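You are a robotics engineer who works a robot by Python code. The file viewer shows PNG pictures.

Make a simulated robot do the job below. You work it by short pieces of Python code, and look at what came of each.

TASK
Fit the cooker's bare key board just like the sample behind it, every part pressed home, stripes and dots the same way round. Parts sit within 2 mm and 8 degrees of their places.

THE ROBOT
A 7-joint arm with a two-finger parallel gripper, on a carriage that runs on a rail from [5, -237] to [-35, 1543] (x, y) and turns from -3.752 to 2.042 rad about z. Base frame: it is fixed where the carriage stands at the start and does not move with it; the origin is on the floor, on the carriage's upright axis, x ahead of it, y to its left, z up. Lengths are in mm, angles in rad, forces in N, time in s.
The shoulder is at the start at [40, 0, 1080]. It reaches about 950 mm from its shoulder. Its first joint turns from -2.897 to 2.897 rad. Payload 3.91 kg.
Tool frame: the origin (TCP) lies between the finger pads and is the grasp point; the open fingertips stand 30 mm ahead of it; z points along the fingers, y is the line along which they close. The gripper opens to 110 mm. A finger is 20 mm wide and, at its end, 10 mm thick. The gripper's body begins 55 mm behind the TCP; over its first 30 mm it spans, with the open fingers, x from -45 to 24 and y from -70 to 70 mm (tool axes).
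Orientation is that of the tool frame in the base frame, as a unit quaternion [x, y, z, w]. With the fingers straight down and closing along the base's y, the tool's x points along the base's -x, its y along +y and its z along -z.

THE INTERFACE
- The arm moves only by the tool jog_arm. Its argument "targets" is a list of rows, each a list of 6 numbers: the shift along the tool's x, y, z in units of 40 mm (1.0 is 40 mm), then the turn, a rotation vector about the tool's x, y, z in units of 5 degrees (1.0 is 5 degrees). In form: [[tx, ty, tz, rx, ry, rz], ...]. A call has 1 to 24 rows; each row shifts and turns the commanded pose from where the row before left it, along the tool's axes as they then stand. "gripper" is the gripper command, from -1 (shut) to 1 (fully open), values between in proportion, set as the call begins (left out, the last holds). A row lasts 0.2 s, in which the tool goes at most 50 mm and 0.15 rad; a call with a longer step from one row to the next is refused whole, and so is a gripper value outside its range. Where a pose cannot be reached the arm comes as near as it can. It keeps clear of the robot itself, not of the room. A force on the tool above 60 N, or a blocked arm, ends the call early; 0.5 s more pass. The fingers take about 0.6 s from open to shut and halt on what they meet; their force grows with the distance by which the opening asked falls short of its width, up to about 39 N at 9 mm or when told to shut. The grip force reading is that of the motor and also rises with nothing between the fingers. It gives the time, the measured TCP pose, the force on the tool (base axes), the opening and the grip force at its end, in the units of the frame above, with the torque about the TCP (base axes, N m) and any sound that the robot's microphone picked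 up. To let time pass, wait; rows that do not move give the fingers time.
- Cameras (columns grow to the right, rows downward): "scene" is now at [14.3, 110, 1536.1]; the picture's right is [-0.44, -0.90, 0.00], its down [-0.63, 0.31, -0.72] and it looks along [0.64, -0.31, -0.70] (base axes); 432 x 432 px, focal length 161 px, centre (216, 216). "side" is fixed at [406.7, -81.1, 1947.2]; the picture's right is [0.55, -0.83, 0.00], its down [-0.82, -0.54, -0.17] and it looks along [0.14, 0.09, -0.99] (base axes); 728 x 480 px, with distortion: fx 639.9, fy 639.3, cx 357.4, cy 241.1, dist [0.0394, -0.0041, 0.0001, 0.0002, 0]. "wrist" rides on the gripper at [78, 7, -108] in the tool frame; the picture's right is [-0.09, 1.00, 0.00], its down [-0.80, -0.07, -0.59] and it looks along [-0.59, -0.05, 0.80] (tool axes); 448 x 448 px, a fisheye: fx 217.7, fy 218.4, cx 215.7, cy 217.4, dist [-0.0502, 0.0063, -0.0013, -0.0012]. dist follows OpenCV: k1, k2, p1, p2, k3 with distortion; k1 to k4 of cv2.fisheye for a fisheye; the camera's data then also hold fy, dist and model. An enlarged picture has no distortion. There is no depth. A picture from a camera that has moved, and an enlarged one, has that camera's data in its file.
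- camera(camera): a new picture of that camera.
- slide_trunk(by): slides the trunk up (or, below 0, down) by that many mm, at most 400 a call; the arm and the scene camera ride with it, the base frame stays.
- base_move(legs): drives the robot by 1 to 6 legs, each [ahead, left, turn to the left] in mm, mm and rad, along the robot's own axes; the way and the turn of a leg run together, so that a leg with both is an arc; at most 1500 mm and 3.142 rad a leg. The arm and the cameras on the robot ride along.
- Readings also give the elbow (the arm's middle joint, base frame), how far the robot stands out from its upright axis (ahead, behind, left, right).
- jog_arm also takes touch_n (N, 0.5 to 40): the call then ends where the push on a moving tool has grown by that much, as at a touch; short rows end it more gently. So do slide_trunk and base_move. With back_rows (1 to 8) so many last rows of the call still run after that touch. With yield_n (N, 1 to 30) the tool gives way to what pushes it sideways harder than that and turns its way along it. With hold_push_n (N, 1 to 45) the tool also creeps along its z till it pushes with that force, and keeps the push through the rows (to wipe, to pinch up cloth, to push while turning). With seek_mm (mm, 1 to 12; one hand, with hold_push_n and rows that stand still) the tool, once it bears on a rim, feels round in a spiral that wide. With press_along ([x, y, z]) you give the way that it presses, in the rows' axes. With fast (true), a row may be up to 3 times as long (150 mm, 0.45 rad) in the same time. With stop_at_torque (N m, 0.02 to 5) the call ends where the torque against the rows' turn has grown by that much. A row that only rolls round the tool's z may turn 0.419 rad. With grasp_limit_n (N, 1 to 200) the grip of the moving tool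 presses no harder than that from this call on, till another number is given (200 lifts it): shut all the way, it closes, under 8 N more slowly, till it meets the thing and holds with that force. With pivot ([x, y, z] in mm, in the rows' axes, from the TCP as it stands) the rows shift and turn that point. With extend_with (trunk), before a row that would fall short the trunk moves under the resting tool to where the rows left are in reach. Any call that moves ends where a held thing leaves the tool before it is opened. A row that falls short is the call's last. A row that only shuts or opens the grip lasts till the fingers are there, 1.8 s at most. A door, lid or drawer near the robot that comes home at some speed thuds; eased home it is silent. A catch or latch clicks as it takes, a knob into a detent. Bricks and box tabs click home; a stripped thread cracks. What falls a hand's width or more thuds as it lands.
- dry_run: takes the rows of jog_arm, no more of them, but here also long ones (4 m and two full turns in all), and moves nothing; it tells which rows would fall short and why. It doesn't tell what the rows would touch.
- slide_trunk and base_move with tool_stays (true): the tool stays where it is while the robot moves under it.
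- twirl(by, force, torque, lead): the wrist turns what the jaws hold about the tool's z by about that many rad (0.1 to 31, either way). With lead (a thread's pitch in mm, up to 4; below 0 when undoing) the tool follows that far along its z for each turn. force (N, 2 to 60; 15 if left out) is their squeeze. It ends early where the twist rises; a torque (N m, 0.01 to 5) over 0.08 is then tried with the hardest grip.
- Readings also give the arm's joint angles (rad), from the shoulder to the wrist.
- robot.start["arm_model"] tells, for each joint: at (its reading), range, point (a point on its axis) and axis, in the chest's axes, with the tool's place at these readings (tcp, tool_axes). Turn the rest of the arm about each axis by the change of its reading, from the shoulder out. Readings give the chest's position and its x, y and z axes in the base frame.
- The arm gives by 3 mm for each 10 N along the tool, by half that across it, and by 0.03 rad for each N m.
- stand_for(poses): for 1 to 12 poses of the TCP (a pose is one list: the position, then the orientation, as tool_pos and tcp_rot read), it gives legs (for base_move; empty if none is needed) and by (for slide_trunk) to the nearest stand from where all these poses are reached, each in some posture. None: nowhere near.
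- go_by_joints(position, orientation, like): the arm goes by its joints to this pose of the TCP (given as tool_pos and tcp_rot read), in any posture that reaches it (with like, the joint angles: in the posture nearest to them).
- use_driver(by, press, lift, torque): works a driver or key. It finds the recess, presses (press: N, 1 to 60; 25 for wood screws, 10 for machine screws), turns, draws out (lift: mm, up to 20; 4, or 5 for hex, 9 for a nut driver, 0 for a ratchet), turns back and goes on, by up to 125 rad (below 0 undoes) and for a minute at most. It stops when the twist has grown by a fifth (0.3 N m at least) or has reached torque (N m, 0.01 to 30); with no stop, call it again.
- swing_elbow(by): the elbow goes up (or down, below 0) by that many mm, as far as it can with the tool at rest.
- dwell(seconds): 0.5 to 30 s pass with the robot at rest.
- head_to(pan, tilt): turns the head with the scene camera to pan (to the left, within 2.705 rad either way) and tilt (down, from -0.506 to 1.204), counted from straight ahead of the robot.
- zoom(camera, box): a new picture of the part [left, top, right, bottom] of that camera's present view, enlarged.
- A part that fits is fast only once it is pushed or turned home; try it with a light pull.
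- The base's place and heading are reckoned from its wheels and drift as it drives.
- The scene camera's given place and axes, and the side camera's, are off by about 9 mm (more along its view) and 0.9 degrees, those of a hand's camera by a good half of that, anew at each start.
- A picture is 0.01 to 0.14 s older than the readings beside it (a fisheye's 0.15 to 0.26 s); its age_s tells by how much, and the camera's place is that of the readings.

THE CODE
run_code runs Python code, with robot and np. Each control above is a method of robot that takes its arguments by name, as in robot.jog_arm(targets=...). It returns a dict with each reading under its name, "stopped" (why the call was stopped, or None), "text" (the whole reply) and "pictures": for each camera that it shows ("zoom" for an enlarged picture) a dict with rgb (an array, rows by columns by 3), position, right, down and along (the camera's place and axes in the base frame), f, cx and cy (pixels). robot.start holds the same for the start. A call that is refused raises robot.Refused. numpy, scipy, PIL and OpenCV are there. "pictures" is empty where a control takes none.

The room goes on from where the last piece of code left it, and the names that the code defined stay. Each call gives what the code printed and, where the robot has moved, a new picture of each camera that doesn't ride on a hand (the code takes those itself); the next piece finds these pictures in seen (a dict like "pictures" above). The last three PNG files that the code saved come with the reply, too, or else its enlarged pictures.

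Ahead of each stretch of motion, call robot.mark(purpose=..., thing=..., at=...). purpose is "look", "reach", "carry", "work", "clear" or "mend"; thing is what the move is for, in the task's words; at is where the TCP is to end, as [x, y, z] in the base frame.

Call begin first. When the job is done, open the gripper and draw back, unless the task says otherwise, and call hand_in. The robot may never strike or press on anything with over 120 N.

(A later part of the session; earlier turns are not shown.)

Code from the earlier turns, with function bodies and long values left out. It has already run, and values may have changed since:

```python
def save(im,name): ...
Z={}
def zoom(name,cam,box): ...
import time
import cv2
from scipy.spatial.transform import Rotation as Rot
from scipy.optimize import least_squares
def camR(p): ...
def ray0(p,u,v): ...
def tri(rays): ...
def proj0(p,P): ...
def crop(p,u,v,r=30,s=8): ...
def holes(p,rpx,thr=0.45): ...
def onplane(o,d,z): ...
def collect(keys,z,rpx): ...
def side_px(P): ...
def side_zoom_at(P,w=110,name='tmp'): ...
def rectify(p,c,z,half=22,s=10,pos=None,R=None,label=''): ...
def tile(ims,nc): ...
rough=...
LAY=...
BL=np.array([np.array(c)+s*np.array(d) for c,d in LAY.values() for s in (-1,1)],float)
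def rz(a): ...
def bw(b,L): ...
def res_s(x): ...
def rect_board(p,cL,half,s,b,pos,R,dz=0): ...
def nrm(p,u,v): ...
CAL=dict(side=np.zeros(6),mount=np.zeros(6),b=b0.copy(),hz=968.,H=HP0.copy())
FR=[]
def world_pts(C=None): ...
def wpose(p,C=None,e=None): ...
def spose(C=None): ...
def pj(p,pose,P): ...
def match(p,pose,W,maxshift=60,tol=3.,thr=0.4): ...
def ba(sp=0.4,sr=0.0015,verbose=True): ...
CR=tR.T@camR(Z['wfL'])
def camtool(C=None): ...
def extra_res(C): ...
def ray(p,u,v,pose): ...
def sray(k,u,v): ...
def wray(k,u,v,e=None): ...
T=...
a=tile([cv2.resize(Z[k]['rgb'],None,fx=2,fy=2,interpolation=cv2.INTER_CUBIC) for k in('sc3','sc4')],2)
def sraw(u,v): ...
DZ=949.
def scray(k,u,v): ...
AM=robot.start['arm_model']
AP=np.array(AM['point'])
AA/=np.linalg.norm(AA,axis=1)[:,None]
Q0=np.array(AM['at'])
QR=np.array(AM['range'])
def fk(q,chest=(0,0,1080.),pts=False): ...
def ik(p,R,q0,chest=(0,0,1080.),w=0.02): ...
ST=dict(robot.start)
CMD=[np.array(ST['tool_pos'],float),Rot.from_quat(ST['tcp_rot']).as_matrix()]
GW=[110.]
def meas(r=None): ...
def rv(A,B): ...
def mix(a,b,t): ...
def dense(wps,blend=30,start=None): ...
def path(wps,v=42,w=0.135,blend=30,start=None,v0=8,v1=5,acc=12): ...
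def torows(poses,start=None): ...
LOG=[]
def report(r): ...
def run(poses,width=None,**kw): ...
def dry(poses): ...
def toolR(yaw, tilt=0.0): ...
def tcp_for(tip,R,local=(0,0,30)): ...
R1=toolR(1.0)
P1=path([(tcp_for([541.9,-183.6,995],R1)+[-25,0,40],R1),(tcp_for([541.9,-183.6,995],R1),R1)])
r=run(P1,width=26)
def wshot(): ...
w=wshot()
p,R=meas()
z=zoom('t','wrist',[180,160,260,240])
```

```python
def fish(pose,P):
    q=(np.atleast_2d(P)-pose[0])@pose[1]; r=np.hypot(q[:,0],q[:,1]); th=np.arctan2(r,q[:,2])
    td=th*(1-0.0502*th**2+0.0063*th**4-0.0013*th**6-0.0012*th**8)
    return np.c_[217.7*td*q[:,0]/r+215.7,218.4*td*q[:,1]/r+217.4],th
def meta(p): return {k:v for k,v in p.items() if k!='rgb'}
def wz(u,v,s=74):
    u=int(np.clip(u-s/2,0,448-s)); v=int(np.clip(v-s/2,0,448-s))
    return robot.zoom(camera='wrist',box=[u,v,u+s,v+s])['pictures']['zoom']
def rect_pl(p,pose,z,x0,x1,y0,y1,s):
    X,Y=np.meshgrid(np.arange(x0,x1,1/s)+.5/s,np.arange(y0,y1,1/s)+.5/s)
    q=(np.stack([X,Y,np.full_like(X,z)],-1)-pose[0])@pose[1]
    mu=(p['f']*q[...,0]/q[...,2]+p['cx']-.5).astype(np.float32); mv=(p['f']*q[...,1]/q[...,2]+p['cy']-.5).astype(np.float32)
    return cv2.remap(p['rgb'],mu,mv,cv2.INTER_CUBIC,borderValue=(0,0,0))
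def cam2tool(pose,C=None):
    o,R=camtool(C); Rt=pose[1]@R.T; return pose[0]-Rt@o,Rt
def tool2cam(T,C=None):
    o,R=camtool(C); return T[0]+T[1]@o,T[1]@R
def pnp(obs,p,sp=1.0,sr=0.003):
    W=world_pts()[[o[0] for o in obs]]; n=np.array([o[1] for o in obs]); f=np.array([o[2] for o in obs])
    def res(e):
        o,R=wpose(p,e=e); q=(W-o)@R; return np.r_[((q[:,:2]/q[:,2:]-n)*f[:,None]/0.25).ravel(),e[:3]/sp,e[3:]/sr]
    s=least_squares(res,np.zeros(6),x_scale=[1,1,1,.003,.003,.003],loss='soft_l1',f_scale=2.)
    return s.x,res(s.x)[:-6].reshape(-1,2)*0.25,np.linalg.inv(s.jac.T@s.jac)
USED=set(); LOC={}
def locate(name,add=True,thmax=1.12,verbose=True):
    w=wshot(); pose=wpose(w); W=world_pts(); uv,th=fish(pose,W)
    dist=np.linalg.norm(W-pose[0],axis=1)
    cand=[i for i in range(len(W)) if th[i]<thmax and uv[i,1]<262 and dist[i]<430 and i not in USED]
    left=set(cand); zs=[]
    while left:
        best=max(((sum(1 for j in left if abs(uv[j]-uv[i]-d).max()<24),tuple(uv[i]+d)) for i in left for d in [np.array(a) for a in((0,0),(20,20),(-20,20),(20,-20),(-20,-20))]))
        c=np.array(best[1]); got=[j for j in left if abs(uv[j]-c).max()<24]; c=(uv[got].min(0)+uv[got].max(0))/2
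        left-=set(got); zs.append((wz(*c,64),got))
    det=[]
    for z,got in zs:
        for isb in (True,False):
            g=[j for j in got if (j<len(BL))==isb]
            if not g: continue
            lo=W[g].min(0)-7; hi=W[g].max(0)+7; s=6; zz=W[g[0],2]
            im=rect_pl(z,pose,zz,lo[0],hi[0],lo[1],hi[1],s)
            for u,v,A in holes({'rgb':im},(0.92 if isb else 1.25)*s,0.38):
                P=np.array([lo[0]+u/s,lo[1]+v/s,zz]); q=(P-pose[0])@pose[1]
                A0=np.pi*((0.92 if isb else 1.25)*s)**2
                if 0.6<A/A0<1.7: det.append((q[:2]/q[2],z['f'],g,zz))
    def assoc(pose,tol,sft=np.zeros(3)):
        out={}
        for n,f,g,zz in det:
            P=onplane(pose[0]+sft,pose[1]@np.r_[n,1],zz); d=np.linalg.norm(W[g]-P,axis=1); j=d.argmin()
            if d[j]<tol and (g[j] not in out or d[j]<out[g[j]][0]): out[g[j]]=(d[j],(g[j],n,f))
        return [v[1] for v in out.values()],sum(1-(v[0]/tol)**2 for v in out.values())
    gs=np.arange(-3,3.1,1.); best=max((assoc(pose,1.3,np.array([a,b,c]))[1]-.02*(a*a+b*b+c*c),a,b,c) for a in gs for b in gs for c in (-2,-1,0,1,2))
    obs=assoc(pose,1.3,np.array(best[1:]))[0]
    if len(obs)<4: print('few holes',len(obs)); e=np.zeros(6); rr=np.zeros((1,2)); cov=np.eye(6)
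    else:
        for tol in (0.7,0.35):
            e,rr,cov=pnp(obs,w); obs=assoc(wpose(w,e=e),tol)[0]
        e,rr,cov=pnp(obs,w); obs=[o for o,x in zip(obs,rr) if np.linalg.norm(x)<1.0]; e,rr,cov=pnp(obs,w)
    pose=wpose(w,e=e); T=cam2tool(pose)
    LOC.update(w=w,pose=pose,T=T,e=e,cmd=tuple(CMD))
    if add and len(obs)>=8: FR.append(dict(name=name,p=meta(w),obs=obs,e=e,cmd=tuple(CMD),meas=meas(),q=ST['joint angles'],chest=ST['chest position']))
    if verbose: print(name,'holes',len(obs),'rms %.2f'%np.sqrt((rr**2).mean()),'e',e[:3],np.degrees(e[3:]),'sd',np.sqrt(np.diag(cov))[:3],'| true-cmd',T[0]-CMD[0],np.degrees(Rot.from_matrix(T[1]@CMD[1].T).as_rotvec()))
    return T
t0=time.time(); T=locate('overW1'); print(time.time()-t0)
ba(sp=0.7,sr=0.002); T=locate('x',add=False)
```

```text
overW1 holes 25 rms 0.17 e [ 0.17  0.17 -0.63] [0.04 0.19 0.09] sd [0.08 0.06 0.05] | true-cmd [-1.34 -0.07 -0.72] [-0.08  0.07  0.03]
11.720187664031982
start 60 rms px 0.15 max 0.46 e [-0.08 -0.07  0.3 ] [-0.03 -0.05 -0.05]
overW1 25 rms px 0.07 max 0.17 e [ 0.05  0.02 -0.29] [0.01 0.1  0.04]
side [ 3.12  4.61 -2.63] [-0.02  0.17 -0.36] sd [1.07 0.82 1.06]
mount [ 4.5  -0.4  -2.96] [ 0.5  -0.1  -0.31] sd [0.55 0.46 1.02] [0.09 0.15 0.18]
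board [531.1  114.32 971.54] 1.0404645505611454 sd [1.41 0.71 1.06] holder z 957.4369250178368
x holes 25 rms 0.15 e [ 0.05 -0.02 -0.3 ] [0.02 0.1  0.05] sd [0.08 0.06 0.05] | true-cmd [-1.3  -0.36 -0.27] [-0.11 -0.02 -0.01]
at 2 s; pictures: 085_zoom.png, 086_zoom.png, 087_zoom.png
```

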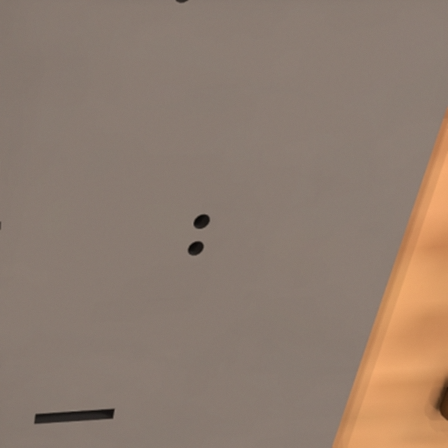

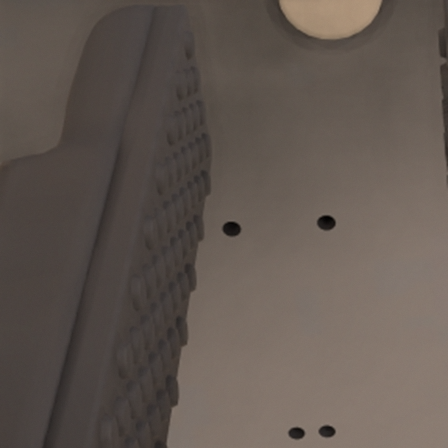

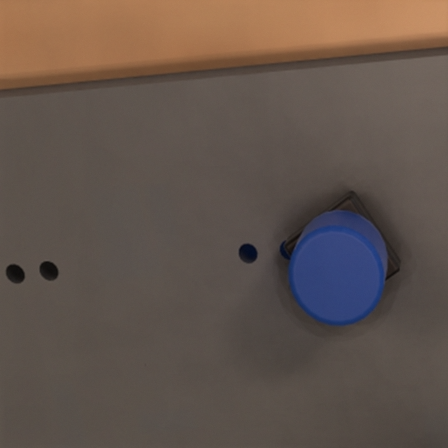

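```python
DIM={'key':dict(b=6.,hb=4.,r=6.5,h=14.),'led':dict(rb=5.5,hb=5.,r=5.,h=17.3),'cap':dict(r=6.,h=20.5),'buz':dict(r=8.3,h=10.5),
'conn':dict(a=4.5,b=10.7,h=13.),'film':dict(a=4.,b=9.3,h=14.5),'trim':dict(a=5.5,b=5.5,h=9.),'ic':dict(a=4.6,b=15.,z0=1.,h=6.),'disp':dict(a=9.6,b=25.,z0=0.,h=9.)}
PIN={'key':(4,0),'led':(0,2.5),'cap':(2.5,0),'buz':(0,3.8),'conn':(0,7.5),'film':(0,7),'trim':(0,3)}
PL=6.
def prims(t,d=None):
    d=d or DIM[t]
    if t=='key': P=[('box',d['b'],d['b'],0,d['hb']),('cyl',0,0,d['r'],d['hb'],d['h'])]
    elif t=='led': P=[('cyl',0,0,d['rb'],0,d['hb']),('cylo',0,0,d['r'],d['hb'],d['h']-d['r']),('sph',d['h']-d['r'],d['r'])]
    elif t in('cap','buz'): P=[('cyl',0,0,d['r'],0,d['h'])]
    else: P=[('box',d['a'],d['b'],d.get('z0',0),d['h'])]
    if t in PIN:
        for s in(-1,1): P.append(('pin',s*PIN[t][0],s*PIN[t][1],0.55,-d.get('pl',PL),0))
    return P
def inside(P,X,m=0.08):
    out=np.zeros(X.shape[:-1],bool); x,y,z=X[...,0],X[...,1],X[...,2]
    for q in P:
        if q[0]=='box': out|=(abs(x)<q[1]-m)&(abs(y)<q[2]-m)&(z>q[3]+m)&(z<q[4]-m)
        elif q[0] in('cyl','cylo'): out|=(np.hypot(x-q[1],y-q[2])<q[3]-m)&(z>q[4]+m)&(z<q[5]-m+(q[0]=='cylo')*2*m)
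        elif q[0]=='pin': out|=(np.hypot(x-q[1],y-q[2])<q[3]-m)&(z>q[4]+1.2)&(z<q[5])
        elif q[0]=='sph': out|=(x*x+y*y+(z-q[1])**2<(q[2]-m)**2)
    return out
def edges(P,c):
    X=[];T=[];Wt=[]
    def line(a,b,n,w=1.,m=.1):
        a=np.array(a,float);b=np.array(b,float)
        for t in np.linspace(m,1-m,n): X.append(a+(b-a)*t);T.append((b-a)/np.linalg.norm(b-a));Wt.append(w)
    for q in P:
        if q[0]=='box':
            _,a,b,z0,z1=q
            for z in(z0,z1):
                for s in(-1,1): line((-a,s*b,z),(a,s*b,z),12);line((s*a,-b,z),(s*a,b,z),16)
            for s in(-1,1):
                for u in(-1,1): line((s*a,u*b,z0),(s*a,u*b,z1),6,.6,.2)
        elif q[0] in('cyl','cylo','pin'):
            _,x,y,r,z0,z1=q; an=np.arctan2(c[1]-y,c[0]-x); da=np.arccos(min(1,r/max(r,np.hypot(c[0]-x,c[1]-y))))
            for s in(-1,1):
                u=np.array([np.cos(an+s*da),np.sin(an+s*da),0]); o=np.array([x,y,0])
                if q[0]=='pin':
                    line(o+r*u+[0,0,z0+1.2],o+r*u+[0,0,z1],8,1.5); line(o+.15*u+[0,0,z0],o+r*u+[0,0,z0+1.2],2,1.,.3)
                else: line(o+r*u+[0,0,z0],o+r*u+[0,0,z1],10)
            if q[0]!='pin':
                for z in((z0,z1) if q[0]=='cyl' else (z0,)):
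                    for t in np.linspace(0,2*np.pi,48,endpoint=False): X.append(np.array([x+r*np.cos(t),y+r*np.sin(t),z]));T.append(np.array([-np.sin(t),np.cos(t),0]));Wt.append(1.)
        elif q[0]=='sph':
            o=np.array([0,0,q[1]]); v=c-o; v/=np.linalg.norm(v); e1=np.cross(v,[0.01,0.02,1]); e1/=np.linalg.norm(e1); e2=np.cross(v,e1)
            for t in np.linspace(0,2*np.pi,40,endpoint=False):
                u=np.cos(t)*e1+np.sin(t)*e2; X.append(o+q[2]*u);T.append(-np.sin(t)*e1+np.cos(t)*e2);Wt.append(.6 if u[2]>0 else 0)
    return np.array(X),np.array(T),np.array(Wt)
def in_fingers(Xt,w,m=0.6):
    x,y,z=Xt[...,0],abs(Xt[...,1]),Xt[...,2]
    return (abs(x)<10+m)&(z<30+m)&(y>w/2-0.25)&(y<w/2+np.where(z>-5,10,17)+m)
def visible(P,X,c,T,view):
    d=c-X; d/=np.linalg.norm(d,axis=1)[:,None]; S=X[:,None]+d[:,None]*np.r_[np.arange(.25,6,.25),np.arange(6,60,.7)][None,:,None]
    hid=inside(P,S).any(1); Sw=S@T[1].T+T[0]
    if view.get('tool') is not None:
        tp_,tR_=view['tool']; hid|=in_fingers((Sw-tp_)@tR_,view['w']).any(1)
    if view.get('floor') is not None: hid|=(Sw[:,0,2]<view['floor']-0.3)
    return ~hid
def pose_add(T,x,c0): # shift (world), turn (world) about the point c0 of the part
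    R=Rot.from_rotvec(x[3:6]).as_matrix()@T[1]; return T[0]+T[1]@c0+x[:3]-R@c0,R
def fit(t,T0,views,prior=None,sig=(2,2,2,.1,.1,.1),free=(),rng=(1.6,1.,.6,.4,.3),c0=None,show=True):
    d0=dict(DIM[t]); c0=np.array([0,0,d0['h']/2]) if c0 is None else np.array(c0,float); x=np.zeros(6+len(free))
    for v in views:
        im=v['p']['rgb'].astype(np.float32); v['im']=cv2.GaussianBlur(np.log(im+25),(0,0),0.7)
    def model(x):
        d=dict(d0); d.update({k:d0.get(k,PL)+e for k,e in zip(free,x[6:])}); return pose_add(T0,x,c0),prims(t,d),d
    for rg in rng:
        T,P,d=model(x); M=[]
        for v in views:
            c=T[1].T@(v['pose'][0]-T[0]); X,Tg,Wt=edges(P,c); ok=visible(P,X,c,T,v)&(Wt>0)
            uv=pj(v['p'],v['pose'],X@T[1].T+T[0]); tv=pj(v['p'],v['pose'],(X+.1*Tg)@T[1].T+T[0])-uv
            ppm=v['p']['f']/np.linalg.norm(c); ln=np.linalg.norm(tv,axis=1); ok&=ln>0.015*ppm
            nv=np.c_[-tv[:,1],tv[:,0]]/ln[:,None]; L=max(rg*ppm,1.5); ss=np.arange(-L-1,L+1.01,.25)
            h,w=v['im'].shape[:2]; ok&=(uv[:,0]>L)&(uv[:,0]<w-L)&(uv[:,1]>L)&(uv[:,1]<h-L)
            S=uv[:,None]+ss[None,:,None]*nv[:,None]-.5; tu=tv/ln[:,None]
            pr=sum(cv2.remap(v['im'],(S[...,0]+k*tu[:,:1]).astype(np.float32),(S[...,1]+k*tu[:,1:]).astype(np.float32),cv2.INTER_CUBIC) for k in(-1.5,0,1.5))/3
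            g=np.linalg.norm(pr[:,6:]-pr[:,:-6],axis=2); sc=ss[3:-3]
            pk=np.zeros_like(g,bool); pk[:,1:-1]=(g[:,1:-1]>=g[:,:-2])&(g[:,1:-1]>=g[:,2:])
            j=(np.minimum(g,.35)**.7*pk*np.exp(-.5*(sc/L)**2*2)).argmax(1); gs=g[np.arange(len(j)),j]; ok2=ok&(gs>.06)&pk[np.arange(len(j)),j]
            M.append((c,ok2,uv+sc[j][:,None]*nv,nv,Wt*np.minimum(1,gs/.25)*v.get('wt',1),ppm)); v['vis']=ok; v['hit']=(uv+sc[j][:,None]*nv)[ok2]
        def res(x):
            T,P,d=model(x); r=[]
            for v,(c,ok,tg,nv,wt,ppm) in zip(views,M):
                X=edges(P,c)[0] if free else v.setdefault('_X',None)
                uv=pj(v['p'],v['pose'],X@T[1].T+T[0]); e=((uv-tg)*nv).sum(1)[ok]/ppm
                k=max(.1,rg*.25); r.append(np.sign(e)*np.sqrt(np.log1p((e/k)**2))*k/0.3*np.sqrt(wt[ok]))
            r.append(x[:6]/np.array(sig)); r.append(x[6:]/1.)
            if prior: r.append(np.atleast_1d(prior(T)))
            return np.concatenate(r)
        for v,m in zip(views,M): v['_X']=edges(P,m[0])[0]
        s=least_squares(res,x,x_scale=np.r_[1,1,1,.1,.1,.1,np.ones(len(free))]); x=s.x
    T,P,d=model(x); sd=np.sqrt(np.diag(np.linalg.inv(s.jac.T@s.jac)))
    print('fit',t,'pos',T[0],'axis',np.round(T[1][:,2],3),'x',np.round(T[1][:,0],3),'moved',x[:3],np.degrees(x[3:6]),'sd',sd[:3],np.degrees(sd[3:6]),{k:round(float(d[k]),2) for k in free})
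    OV[:]=[overlay(t,T,v,d) for v in views]
    if show: save(tile(OV,len(OV)),'fit.png')
    return T
OV=[]
def overlay(t,T,v,d=None,half=17,N=440):
    P=prims(t,d); c=T[1].T@(v['pose'][0]-T[0]); X,Tg,Wt=edges(P,c); ok=visible(P,X,c,T,v)&(Wt>0)
    if t=='disp': half=32
    if t=='ic': half=21
    uv=pj(v['p'],v['pose'],X@T[1].T+T[0]); cc=pj(v['p'],v['pose'],T[0]+T[1]@[0,0,DIM[t]['h']/2-3])[0]; k=N/(2*half*v['p']['f']/np.linalg.norm(c))
    A=np.array([[k,0,N/2-k*(cc[0]-.5)-.5],[0,k,N/2-k*(cc[1]-.5)-.5]]); im=cv2.warpAffine(v['p']['rgb'],A,(N,N),flags=cv2.INTER_CUBIC)
    im=(255*(im/255.)**.75).astype(np.uint8)
    for a in (uv[ok]-cc)*k+N/2-.5: cv2.circle(im,(int(a[0]*16),int(a[1]*16)),18,(255,0,255),-1,cv2.LINE_AA,4)
    return im
def wview(P,s=64,held=True,floor=None):
    uv,_=fish(LOC['pose'],P); z=wz(*uv[0],s); return dict(p=z,pose=LOC['pose'],tool=LOC['T'],w=ST['gripper_width'],floor=floor)
def sview(k,floor=None): return dict(p=Z[k],pose=spose(),floor=floor)
hz=CAL['hz']; T0=(np.array([542.1,-183.8,hz]),rz(np.radians(1.1)))
vs=[wview(T0[0]+[0,0,7],floor=hz),sview('h2',hz)]
TK=fit('key',T0,vs,sig=(2,2,.05,.005,.005,.1),free=('b','hb','r','h'))
```

```text
fit key pos [ 542.38 -183.97  957.44] axis [-0.  0.  1.] x [1.   0.01 0.  ] moved [ 0.27 -0.16  0.  ] [-0.02 -0.09 -0.32] sd [0.05 0.04 0.05] [0.23 0.25 0.81] {'b': 5.78, 'hb': 4.53, 'r': 6.42, 'h': 13.72}
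at 2 s; pictures: fit.png
```

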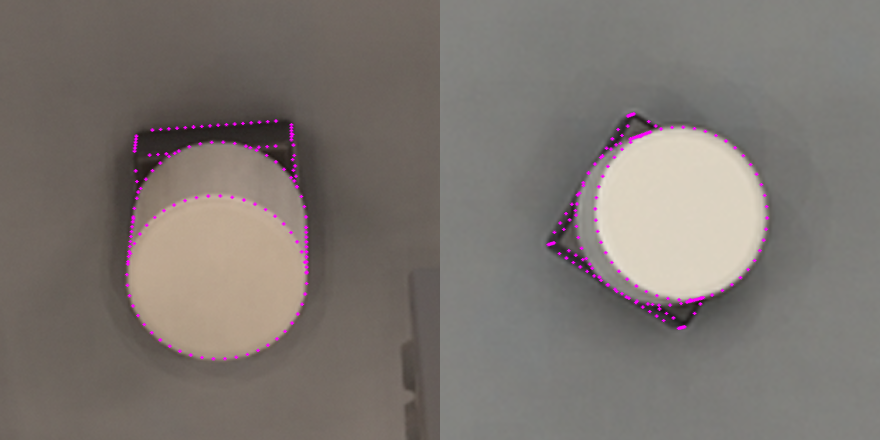

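```python
DIM['key'].update(b=5.8,hb=4.5,r=6.42,h=13.75)
def tocmd(p,R):
    T=LOC['T']; c=LOC['cmd']; return np.array(p,float)+(c[0]-T[0]),(c[1]@T[1].T)@R
def grip(width,n=1,**kw): return run([tuple(CMD)]*n,width=width,**kw)
G=(tcp_for(TK[0]+[0,0,2.5],R1),R1)
robot.mark(purpose='reach',thing='white key in the holder',at=list(map(float,G[0])))
run(path([tocmd(*G)],v=16))
grip(0)
T=locate('gripW1')
print('want',G[0],'got',T[0])
TK2=fit('key',TK,[wview(TK[0]+[0,0,7],floor=hz)],sig=(1,1,.05,.03,.03,.1))
def inhand(Tp,T=None):
    T=T or LOC['T']; return T[1].T@(Tp[0]-T[0]),T[1].T@Tp[1]
H=inhand(TK2); print(H)
```

```text
t 3.2 pos [ 543.7 -184.3  990.5] d_cmd [ 0.02 -0.69  0.3 ] [-0.22 -0.25  0.03] F [-0.4, 0.3, 2.0] w 25.7 0.1 q [ 0.46  0.55  0.15  1.69 -0.1   0.91 -0.29] chest [0.2, 1.2, 1080.6] 
    joints allow a turn about the tool's z of: [4.189, -3.491]
t 3.8 pos [ 543.8 -183.9  990.7] d_cmd [ 0.12 -0.29  0.5 ] [-0.22 -0.25  0.03] F [0.3, 1.1, 1.2] w 11.4 38.6 q [ 0.46  0.55  0.15  1.69 -0.1   0.91 -0.29] chest [0.2, 1.3, 1080.6] 
    mean force: [-0.39, 0.26, 0.95] | joints allow a turn about the tool's z of: [4.189, -3.491]
gripW1 holes 16 rms 0.34 e [-0.06 -2.25  0.43] [ 0.11  0.05 -0.03] sd [0.14 0.06 0.07] | true-cmd [-1.36 -1.1   0.22] [-0.17 -0.17 -0.08]
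want [ 542.38 -183.97  989.94] got [ 542.32 -184.71  990.42]
fit key pos [ 542.69 -184.92  957.44] axis [-0.01 -0.01  1.  ] x [1.   0.01 0.01] moved [ 0.25 -1.01  0.  ] [ 0.53 -0.53 -0.22] sd [0.06 0.14 0.05] [1.2  0.58 1.53] {}
(array([-0.29, -0.17, 32.98]), array([[-1.  , -0.01,  0.01],
       [-0.01,  1.  , -0.01],
       [-0.01, -0.01, -1.  ]]))
at 4 s; pictures: scene, side, fit.png
```

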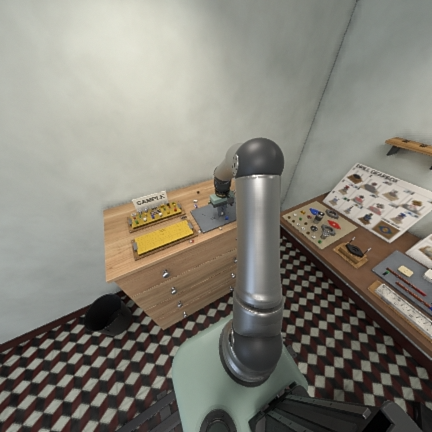

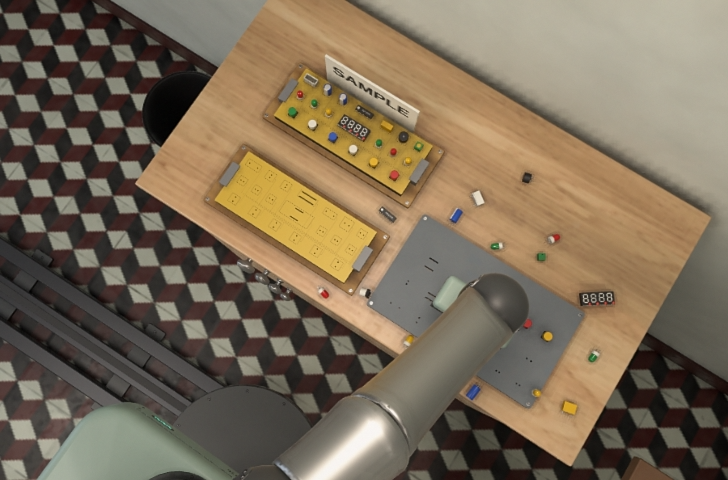

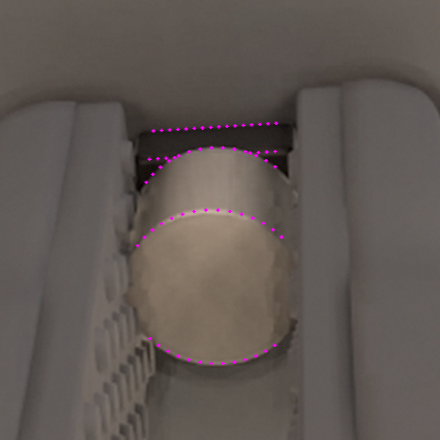

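```python
ba(sp=1.0,sr=0.002); T=locate('x',add=False)
def slotpose(name,flip=False):
    c={'ic':(31.95,0),'disp':(1.0,0)}.get(name) or LAY[name][0]
    return bw(CAL['b'],c)[0],rz(CAL['b'][3]+np.pi*flip)
def tool_for(Tp,H,up=0.):
    R=Tp[1]@H[1].T; return Tp[0]+[0,0,up]-R@H[0],R
H=(np.array([-0.29,-0.1,32.98]),np.diag([-1.,1,-1]))
tg=slotpose('kW2'); hov=tocmd(*tool_for(tg,H,9.))
up=(CMD[0]+[0,0,55],CMD[1]); P=path([up,(hov[0]+[0,0,32],hov[1]),hov],blend=26,v0=4)
print(len(P),np.array([p for p,_ in P])[:6])
robot.mark(purpose='carry',thing='white key',at=list(map(float,tool_for(tg,H)[0])))
run(P)
T=locate('hovW2')
Tp=(T[0]+T[1]@H[0],T[1]@H[1])
vd=(Tp[0]-LOC['pose'][0]);vd/=np.linalg.norm(vd)
Tp2=fit('key',Tp,[wview(Tp[0]+[0,0,3])],sig=(1,.3,.1,.01,.01,.05))
print('in hand',inhand(Tp2)[0],'to target',tg[0]-Tp2[0])
save(np.hstack([OV[0],cv2.resize(wview(Tp[0]+[0,0,-3],50)['p']['rgb'],(440,440))]),'fit.png')
```

```text
start 60 rms px 0.15 max 0.46 e [0.01 0.37 0.19] [-0.06 -0.06 -0.05]
overW1 25 rms px 0.08 max 0.19 e [ 0.09  0.79 -0.43] [-0.01  0.09  0.04]
gripW1 16 rms px 0.08 max 0.23 e [-0.16 -1.39  0.25] [0.05 0.02 0.01]
side [ 2.94  5.02 -2.71] [-0.02  0.15 -0.47] sd [1.12 0.93 1.1 ]
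mount [ 4.24 -0.36 -2.98] [ 0.52 -0.01 -0.38] sd [0.56 0.44 1.02] [0.07 0.15 0.19]
board [530.54 115.   971.47] 1.1583224052432406 sd [1.52 0.78 1.09] holder z 957.3251216281191
x holes 19 rms 0.17 e [-0.17 -1.33  0.28] [0.04 0.02 0.01] sd [0.09 0.04 0.05] | true-cmd [-1.4  -0.27  0.13] [-0.24 -0.2  -0.04]
12 [[ 543.68 -183.61  999.17]
 [ 543.68 -183.61 1018.53]
 [ 541.69 -170.6  1043.03]
 [ 535.96 -133.02 1045.22]
 [ 530.06  -94.36 1045.24]
 [ 524.16  -55.7  1045.26]]
t 6.7 pos [ 500.2   96.2 1012.9] d_cmd [-0.84  0.46 -0.42] [-0.02 -0.2  -0.05] F [0.4, 0.9, -1.3] w 11.4 39.2 q [ 0.04  0.38  0.3   1.91 -0.14  0.88  0.3 ] chest [0.2, 1.1, 1080.6] 
    joints allow a turn about the tool's z of: [3.665, -4.014]
hovW2 holes 42 rms 0.18 e [ 0.75 -0.47 -0.39] [ 0.17 -0.07  0.  ] sd [0.06 0.02 0.05] | true-cmd [-0.91  0.18 -0.76] [-0.02 -0.12  0.03]
fit key pos [500.39  95.77 979.59] axis [ 0.01 -0.01  1.  ] x [ 1.    0.02 -0.01] moved [ 0.04 -0.2   0.01] [ 0.05  0.19 -0.3 ] sd [0.08 0.11 0.1 ] [0.49 0.43 1.22] {}
in hand [-0.3  -0.29 32.97] to target [-0.46 -0.39 -8.12]
at 7 s; pictures: scene, side, fit.png
```

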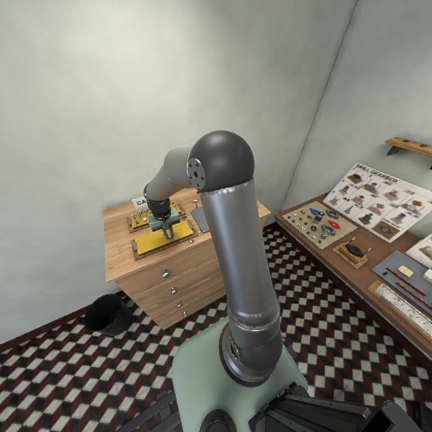

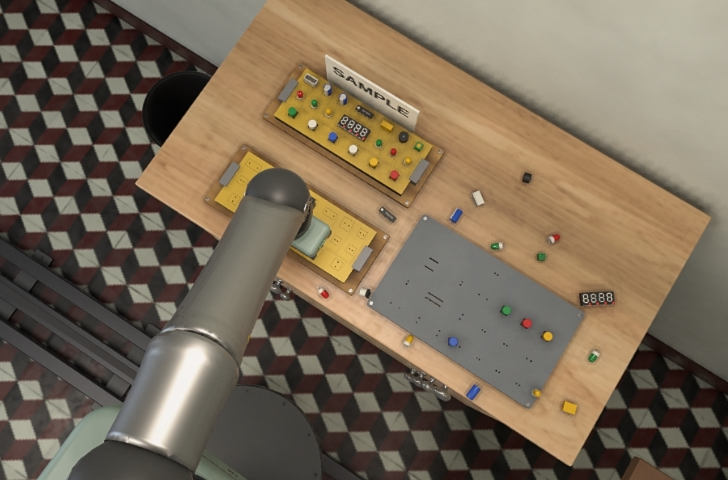

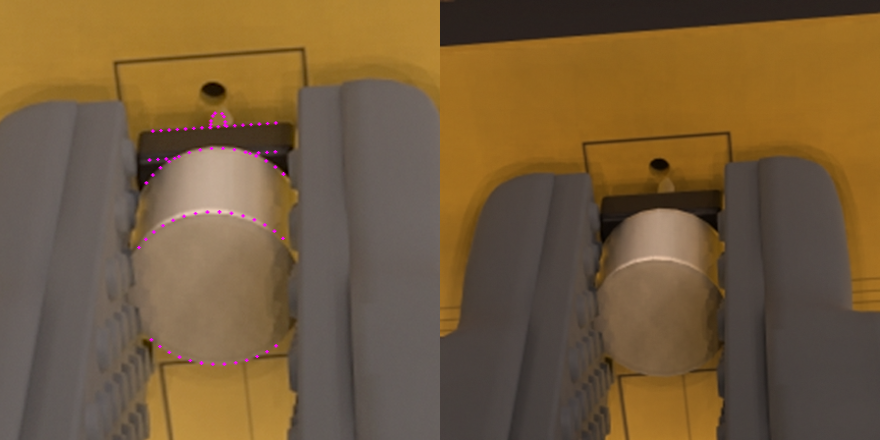

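```python
d=tg[0]-Tp2[0]; c=CMD[0].copy()
P=[(c+[d[0],d[1],-0.3],CMD[1])]+[(c+[d[0],d[1],z],CMD[1]) for z in np.arange(-1.2,d[2]-1.3,-1.2)]
robot.mark(purpose='work',thing='press the white key home',at=list(map(float,tool_for(tg,H)[0])))
r=run(P,touch_n=8)
T=locate('insW2',add=False)
Tp=(T[0]+T[1]@H[0],T[1]@H[1])
Tp2=fit('key',Tp,[wview(Tp[0]+[0,0,3],floor=CAL['b'][2])],sig=(1,.3,.1,.01,.01,.05))
print('in hand',inhand(Tp2)[0],'to target',tg[0]-Tp2[0])
```

```text
t 8.7 pos [ 499.8   96.5 1006.7] d_cmd [-0.78  1.14  1.78] [-0.02 -0.2  -0.05] F [-0.1, 0.0, 6.4] w 11.4 38.9 q [ 0.04  0.39  0.3   1.92 -0.14  0.86  0.3 ] chest [-0.0, 1.1, 1080.7] 
    joints allow a turn about the tool's z of: [3.665, -4.014]
insW2 holes 42 rms 0.14 e [ 2.01  0.37 -0.77] [-0.04  0.02 -0.03] sd [0.05 0.02 0.04] | true-cmd [-0.93 -0.25  1.93] [-0.06 -0.16 -0.03]
fit key pos [499.94  94.95 973.88] axis [ 0.   -0.01  1.  ] x [ 1.    0.01 -0.  ] moved [ 0.04 -0.18  0.01] [ 0.1   0.17 -0.43] sd [0.08 0.13 0.1 ] [0.55 0.44 1.27] {}
in hand [-0.31 -0.27 32.97] to target [-0.01  0.43 -2.41]
at 9 s; pictures: scene, side, fit.png
```

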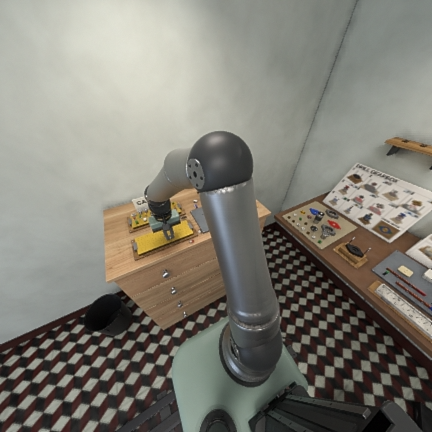

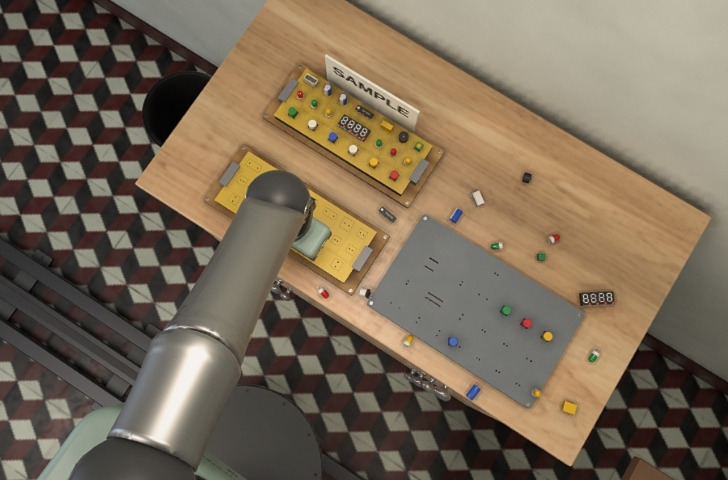

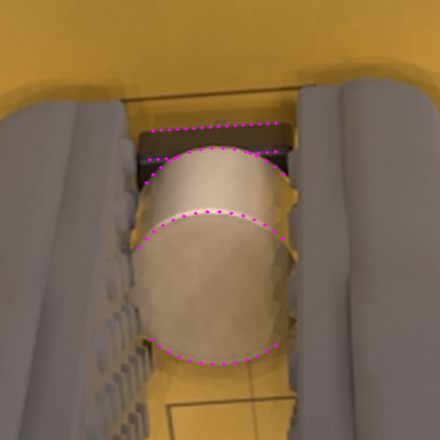

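```python
def see(t,H,tg,sig=(1,.3,.1,.01,.01,.05),name='x',add=False,floor=True):
    T=locate(name,add=add); Tp=(T[0]+T[1]@H[0],T[1]@H[1])
    Tp2=fit(t,Tp,[wview(Tp[0]+[0,0,3],floor=CAL['b'][2] if floor else None)],sig=sig)
    print('in hand',inhand(Tp2)[0],'to target',tg[0]-Tp2[0],np.degrees(Rot.from_matrix(tg[1]@Tp2[1].T).as_rotvec())); return Tp2
r=run([tuple(CMD)]*4,hold_push_n=20)
Tp2=see('key',H,tg)
```

```text
t 9.7 pos [ 500.4   96.  1003.5] d_cmd [-0.18  0.64 -1.42] [-0.24 -0.32  0.06] F [-1.6, 0.3, 18.1] w 11.4 39.0 q [ 0.04  0.39  0.29  1.92 -0.15  0.85  0.31] chest [-2.3, -0.2, 1079.9] 
    mean force: [-1.19, -0.2, 14.01] | joints allow a turn about the tool's z of: [3.665, -4.014] | heard: snap
x holes 41 rms 0.19 e [ 0.83  0.07 -1.87] [-0.03 -0.05  0.12] sd [0.05 0.02 0.05] | true-cmd [-0.81 -0.05 -0.94] [-0.22 -0.31 -0.03]
fit key pos [500.13  95.05 971.  ] axis [ 0. -0.  1.] x [ 1.    0.01 -0.  ] moved [ 0.03 -0.18  0.01] [ 0.08  0.23 -0.41] sd [0.08 0.13 0.1 ] [0.55 0.44 1.26] {}
in hand [-0.29 -0.27 32.97] to target [-0.2   0.33  0.47] [-0.11 -0.12  0.41]
at 10 s; pictures: scene, side, fit.png
```

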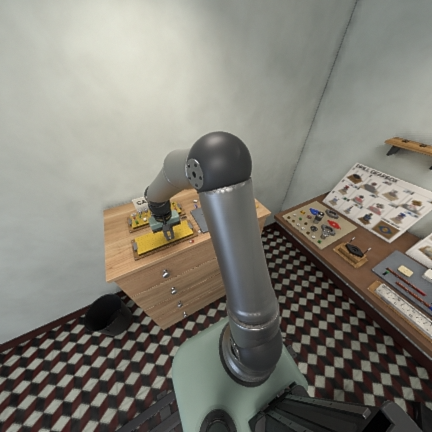

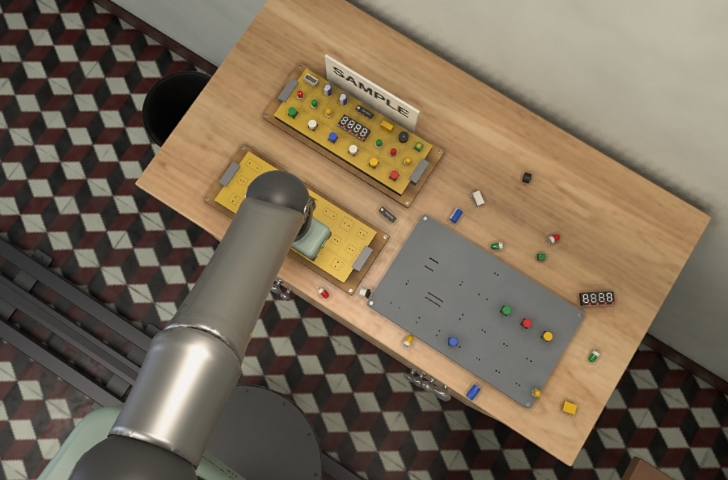

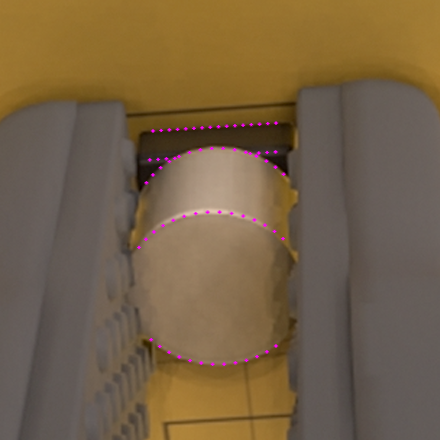

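```python
T=LOC['T']; OFF=np.array([-0.93,-0.25,-0.76])
CMD[0]=np.array([CMD[0][0],CMD[0][1],T[0][2]-OFF[2]-0.33*19.])
c=CMD[0].copy()
r=run([(c+[0,0,2.],CMD[1]),(c+[0,0,3.5],CMD[1])])
if r['ft_force'][2]>2:
    r=run([(c+[0,0,5.5],CMD[1]),(c+[0,0,7.],CMD[1]),(c+[0,0,7.],CMD[1]),(c+[0,0,7.],CMD[1])])
Tp2=see('key',H,tg)
```

```text
t 10.2 pos [ 500.4   96.  1003.5] d_cmd [-0.18  0.64  1.53] [-0.24 -0.32  0.06] F [-2.9, -0.2, 14.5] w 11.4 38.9 q [ 0.04  0.39  0.29  1.92 -0.14  0.85  0.31] chest [-2.2, -0.2, 1079.7] 
    joints allow a turn about the tool's z of: [3.665, -4.014]
t 11.1 pos [ 500.5   96.1 1003.5] d_cmd [-0.08  0.74 -1.97] [-0.24 -0.2   0.06] F [-1.8, -1.8, 4.4] w 11.4 39.3 q [ 0.04  0.39  0.29  1.92 -0.14  0.86  0.31] chest [-0.5, -0.0, 1080.7] 
    mean force: [-1.09, -1.29, 3.82] | joints allow a turn about the tool's z of: [3.665, -4.014]
x holes 41 rms 0.23 e [ 1.76 -0.54 -0.63] [-0.04  0.01  0.12] sd [0.06 0.02 0.05] | true-cmd [-0.64 -0.   -1.47] [-0.26 -0.07 -0.08]
fit key pos [500.16  95.09 971.03] axis [ 0.01 -0.    1.  ] x [ 1.    0.01 -0.01] moved [ 0.03 -0.17  0.01] [ 0.09  0.2  -0.34] sd [0.08 0.12 0.1 ] [0.55 0.44 1.26] {}
in hand [-0.29 -0.26 32.97] to target [-0.23  0.29  0.44] [-0.07 -0.33  0.38]
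at 11 s; pictures: scene, side, fit.png
```

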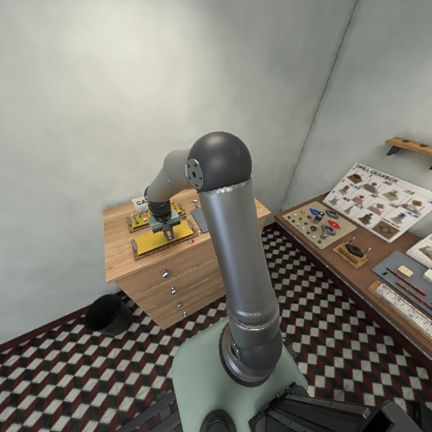

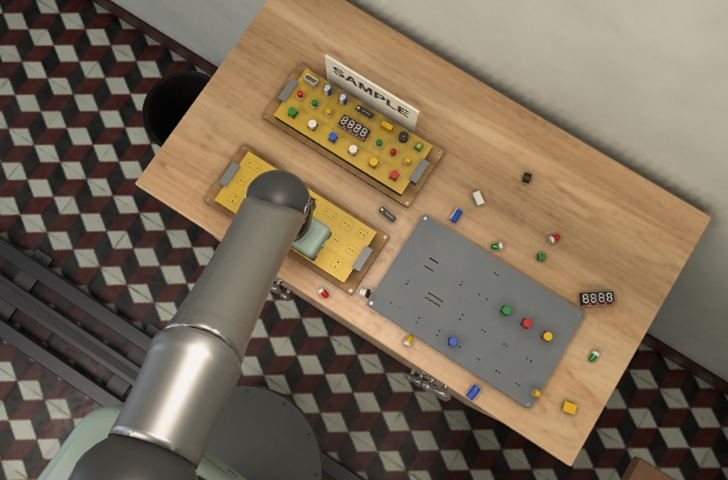

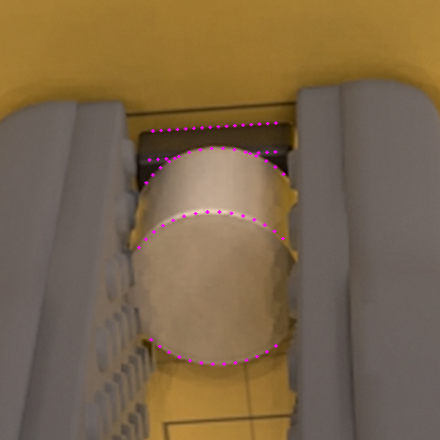

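```python
c=CMD[0].copy()
r=run([(c+[0,0,2.6],CMD[1])]*3)
Tp2=see('key',H,tg); USED|={2*list(LAY).index('kW2'),2*list(LAY).index('kW2')+1}
a=zoom('hs','scene',[128,178,200,250]); b=zoom('hd','side',[240,170,380,262])
T=LOC['T']
def drawbox(im,p,pose,T,lo,hi,col,k=1):
    C=np.array([[x,y,z] for x in(lo[0],hi[0]) for y in(lo[1],hi[1]) for z in(lo[2],hi[2])],float); uv=pj(p,pose,C@T[1].T+T[0])*k
    for i in range(8):
        for bb in(1,2,4):
            if not i&bb: cv2.line(im,tuple(map(int,uv[i])),tuple(map(int,uv[i|bb])),col,1,cv2.LINE_AA)
ia=cv2.resize(a['rgb'],None,fx=2,fy=2,interpolation=cv2.INTER_CUBIC); ib=b['rgb'].copy()
for im,p,pose,k in((ia,a,(a['position'],camR(a)),2),(ib,b,spose(),1)):
    drawbox(im,p,pose,T,(-24,-65,-85),(24,65,-55),(255,0,0),k); drawbox(im,p,pose,T,(-10,-16,-55),(10,16,30),(0,255,0),k); drawbox(im,p,pose,T,(78,10,-112),(82,14,-108),(255,255,0),k)
save(tile([ia,ib],2),'a.png')
```

```text
t 11.8 pos [ 500.5   96.  1003.7] d_cmd [-0.08  0.64 -4.37] [-0.02  0.03 -0.05] F [-0.9, 0.9, -2.2] w 11.4 38.7 q [ 0.04  0.39  0.29  1.92 -0.14  0.86  0.3 ] chest [-0.1, 0.2, 1080.6] 
    mean force: [0.33, 0.09, -3.0] | joints allow a turn about the tool's z of: [3.665, -4.014]
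x holes 41 rms 0.19 e [ 0.86 -0.03 -0.61] [0.01 0.08 0.03] sd [0.06 0.02 0.05] | true-cmd [-0.67 -0.1  -3.92] [-0.1  -0.11 -0.02]
fit key pos [500.15  95.08 971.17] axis [ 0.01 -0.    1.  ] x [ 1.    0.01 -0.01] moved [ 0.03 -0.17  0.01] [ 0.09  0.22 -0.51] sd [0.08 0.12 0.1 ] [0.55 0.44 1.26] {}
in hand [-0.29 -0.26 32.97] to target [-0.22  0.3   0.3 ] [-0.24 -0.32  0.49]
at 12 s; pictures: scene, side, fit.png, a.png
```

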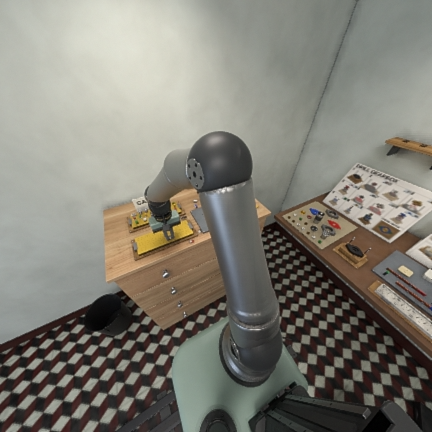

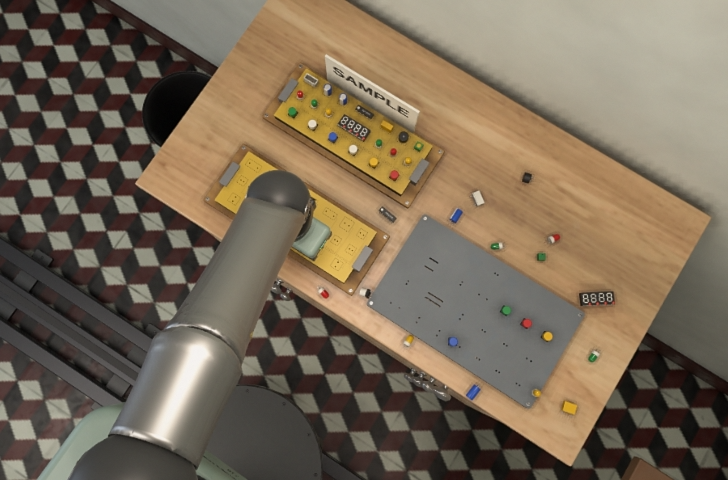

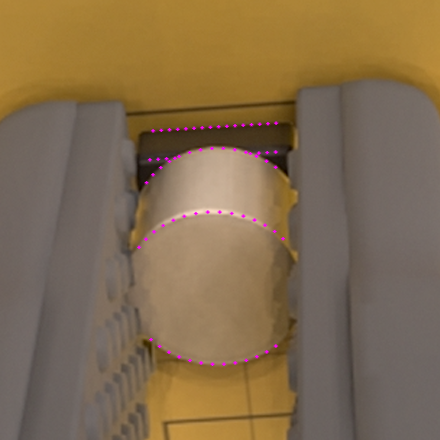

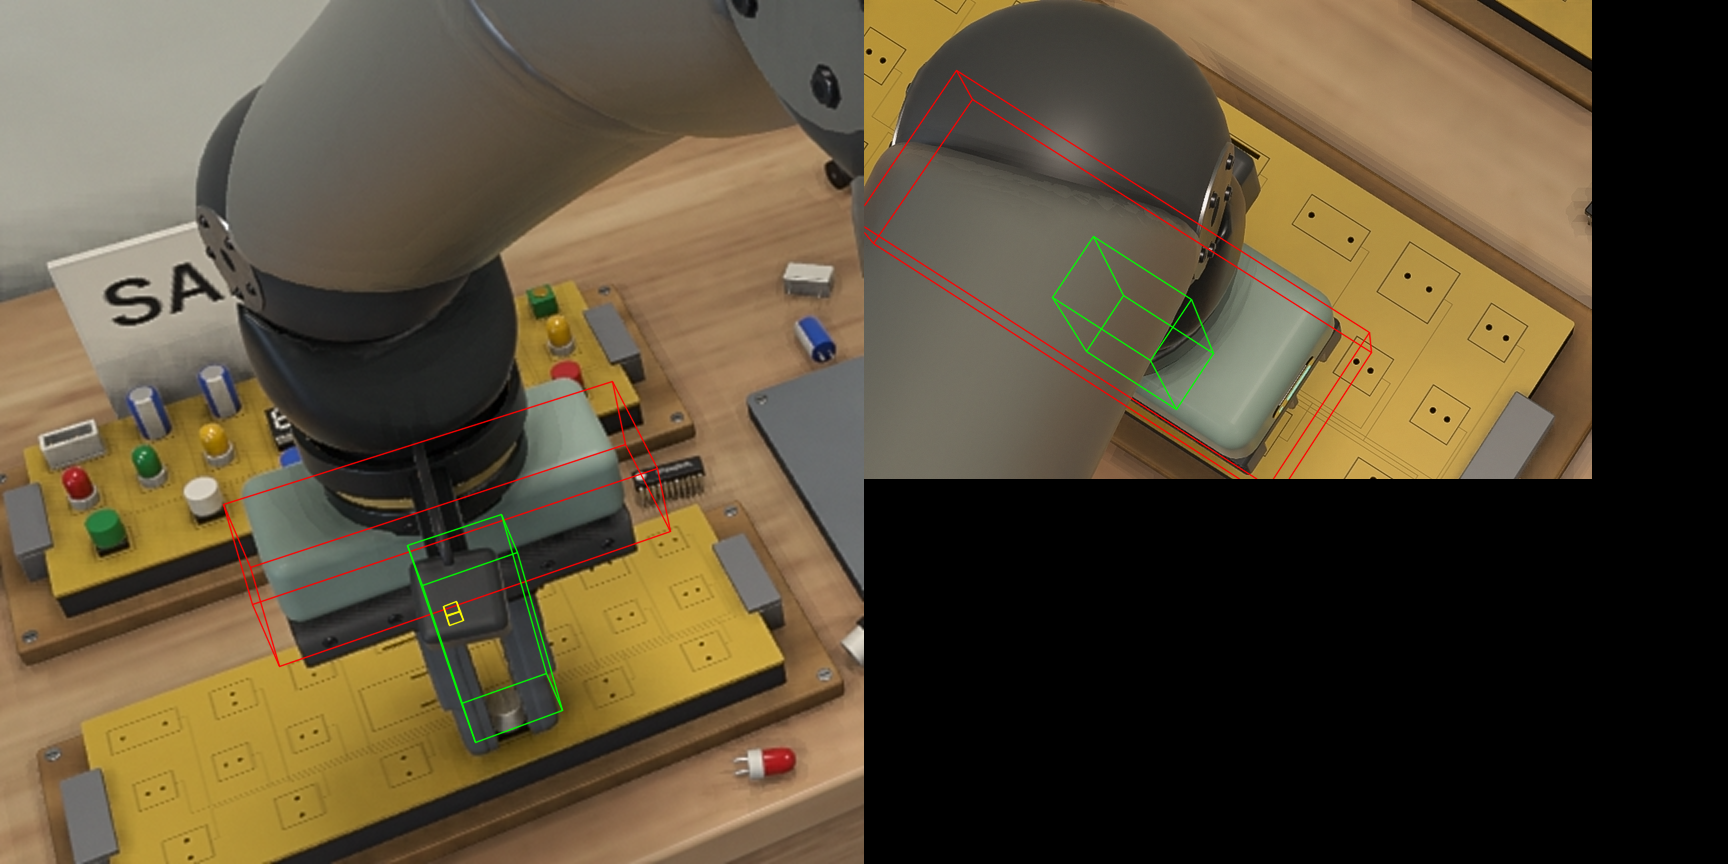

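```python
CMD[0]=CMD[0]+np.array([-0.7,-0.1,-2.9]); LOC['cmd']=(LOC['T'][0].copy(),CMD[1])
ba(sp=0.9,sr=0.002,verbose=False); T=locate('x',add=False); LOC['cmd']=(CMD[0]-[0,0,1.0],CMD[1])
def lying(base,top_az,roll=0.,pitch=0.,t='led'):
    # part z along azimuth top_az (deg), raised by pitch; roll 0 = pins side by side
    a=np.radians(top_az); z=np.array([np.cos(a),np.sin(a),0]); h=np.array([-np.sin(a),np.cos(a),0])
    R=np.c_[np.cross(h,z),h,z]   # y horizontal
    if PIN[t][0]: R=R@rz(np.pi/2)
    R=Rot.from_rotvec(-h*np.radians(pitch)).as_matrix()@R@rz(np.radians(roll))
    return np.array(base,float),R
def from_rect(k,c,px,py,z,s=10,half=22):
    # pixel of the first true-scale views -> calibrated point at height z
    P=np.array([c[0]+half-py/s,c[1]+half-px/s,966.]); uv=proj0(Z['n_'+k],P); return onplane(*sray('n_'+k,*uv),z)
b=from_rect('ledR2',(451,9),131,205,954.8)
for ro in (60,-60):
    T0=lying(b,-101,ro,-2)
    vs=[wview(T0[0]+T0[1]@[0,0,5]),sview('n_ledR2')]
    Tl=fit('led',T0,vs,sig=(2,2,2,.2,.2,.2),free=('rb','hb','r','h','pl'),show=False); 
    if ro==60: o1=list(OV)
save(tile(o1+OV,4),'fit.png')
```

```text
side [ 2.57  4.87 -2.66] [-0.01  0.13 -0.57] sd [0.95 0.79 1.03]
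mount [ 4.   -0.44 -3.01] [ 0.49  0.08 -0.45] sd [0.47 0.43 1.02] [0.06 0.11 0.13]
board [529.91 115.09 971.55] 1.2591734992162937 sd [0.98 0.65 1.03] holder z 957.5032722499828
x holes 41 rms 0.16 e [ 0.39  0.13 -0.41] [-0.02  0.13  0.03] sd [0.05 0.02 0.04] | true-cmd [-0.56  0.08 -0.89] [-0.13 -0.05 -0.03]
fit led pos [456.74  20.19 953.04] axis [-0.24 -0.97 -0.05] x [ 0.87 -0.19 -0.46] moved [-0.19 -0.33 -1.86] [ 0.08 -2.48 -2.95] sd [0.05 0.07 0.11] [0.72 1.23 0.3 ] {'rb': 5.61, 'hb': 5.04, 'r': 4.73, 'h': 17.55, 'pl': 5.09}
fit led pos [456.65  20.33 953.3 ] axis [-0.23 -0.97 -0.06] x [-0.77  0.22 -0.6 ] moved [-0.19 -0.21 -1.75] [ 0.14 -7.18 -2.58] sd [0.05 0.08 0.11] [0.71 1.17 0.29] {'rb': 5.58, 'hb': 5.08, 'r': 4.69, 'h': 17.67, 'pl': 6.04}
at 12 s; pictures: fit.png
```

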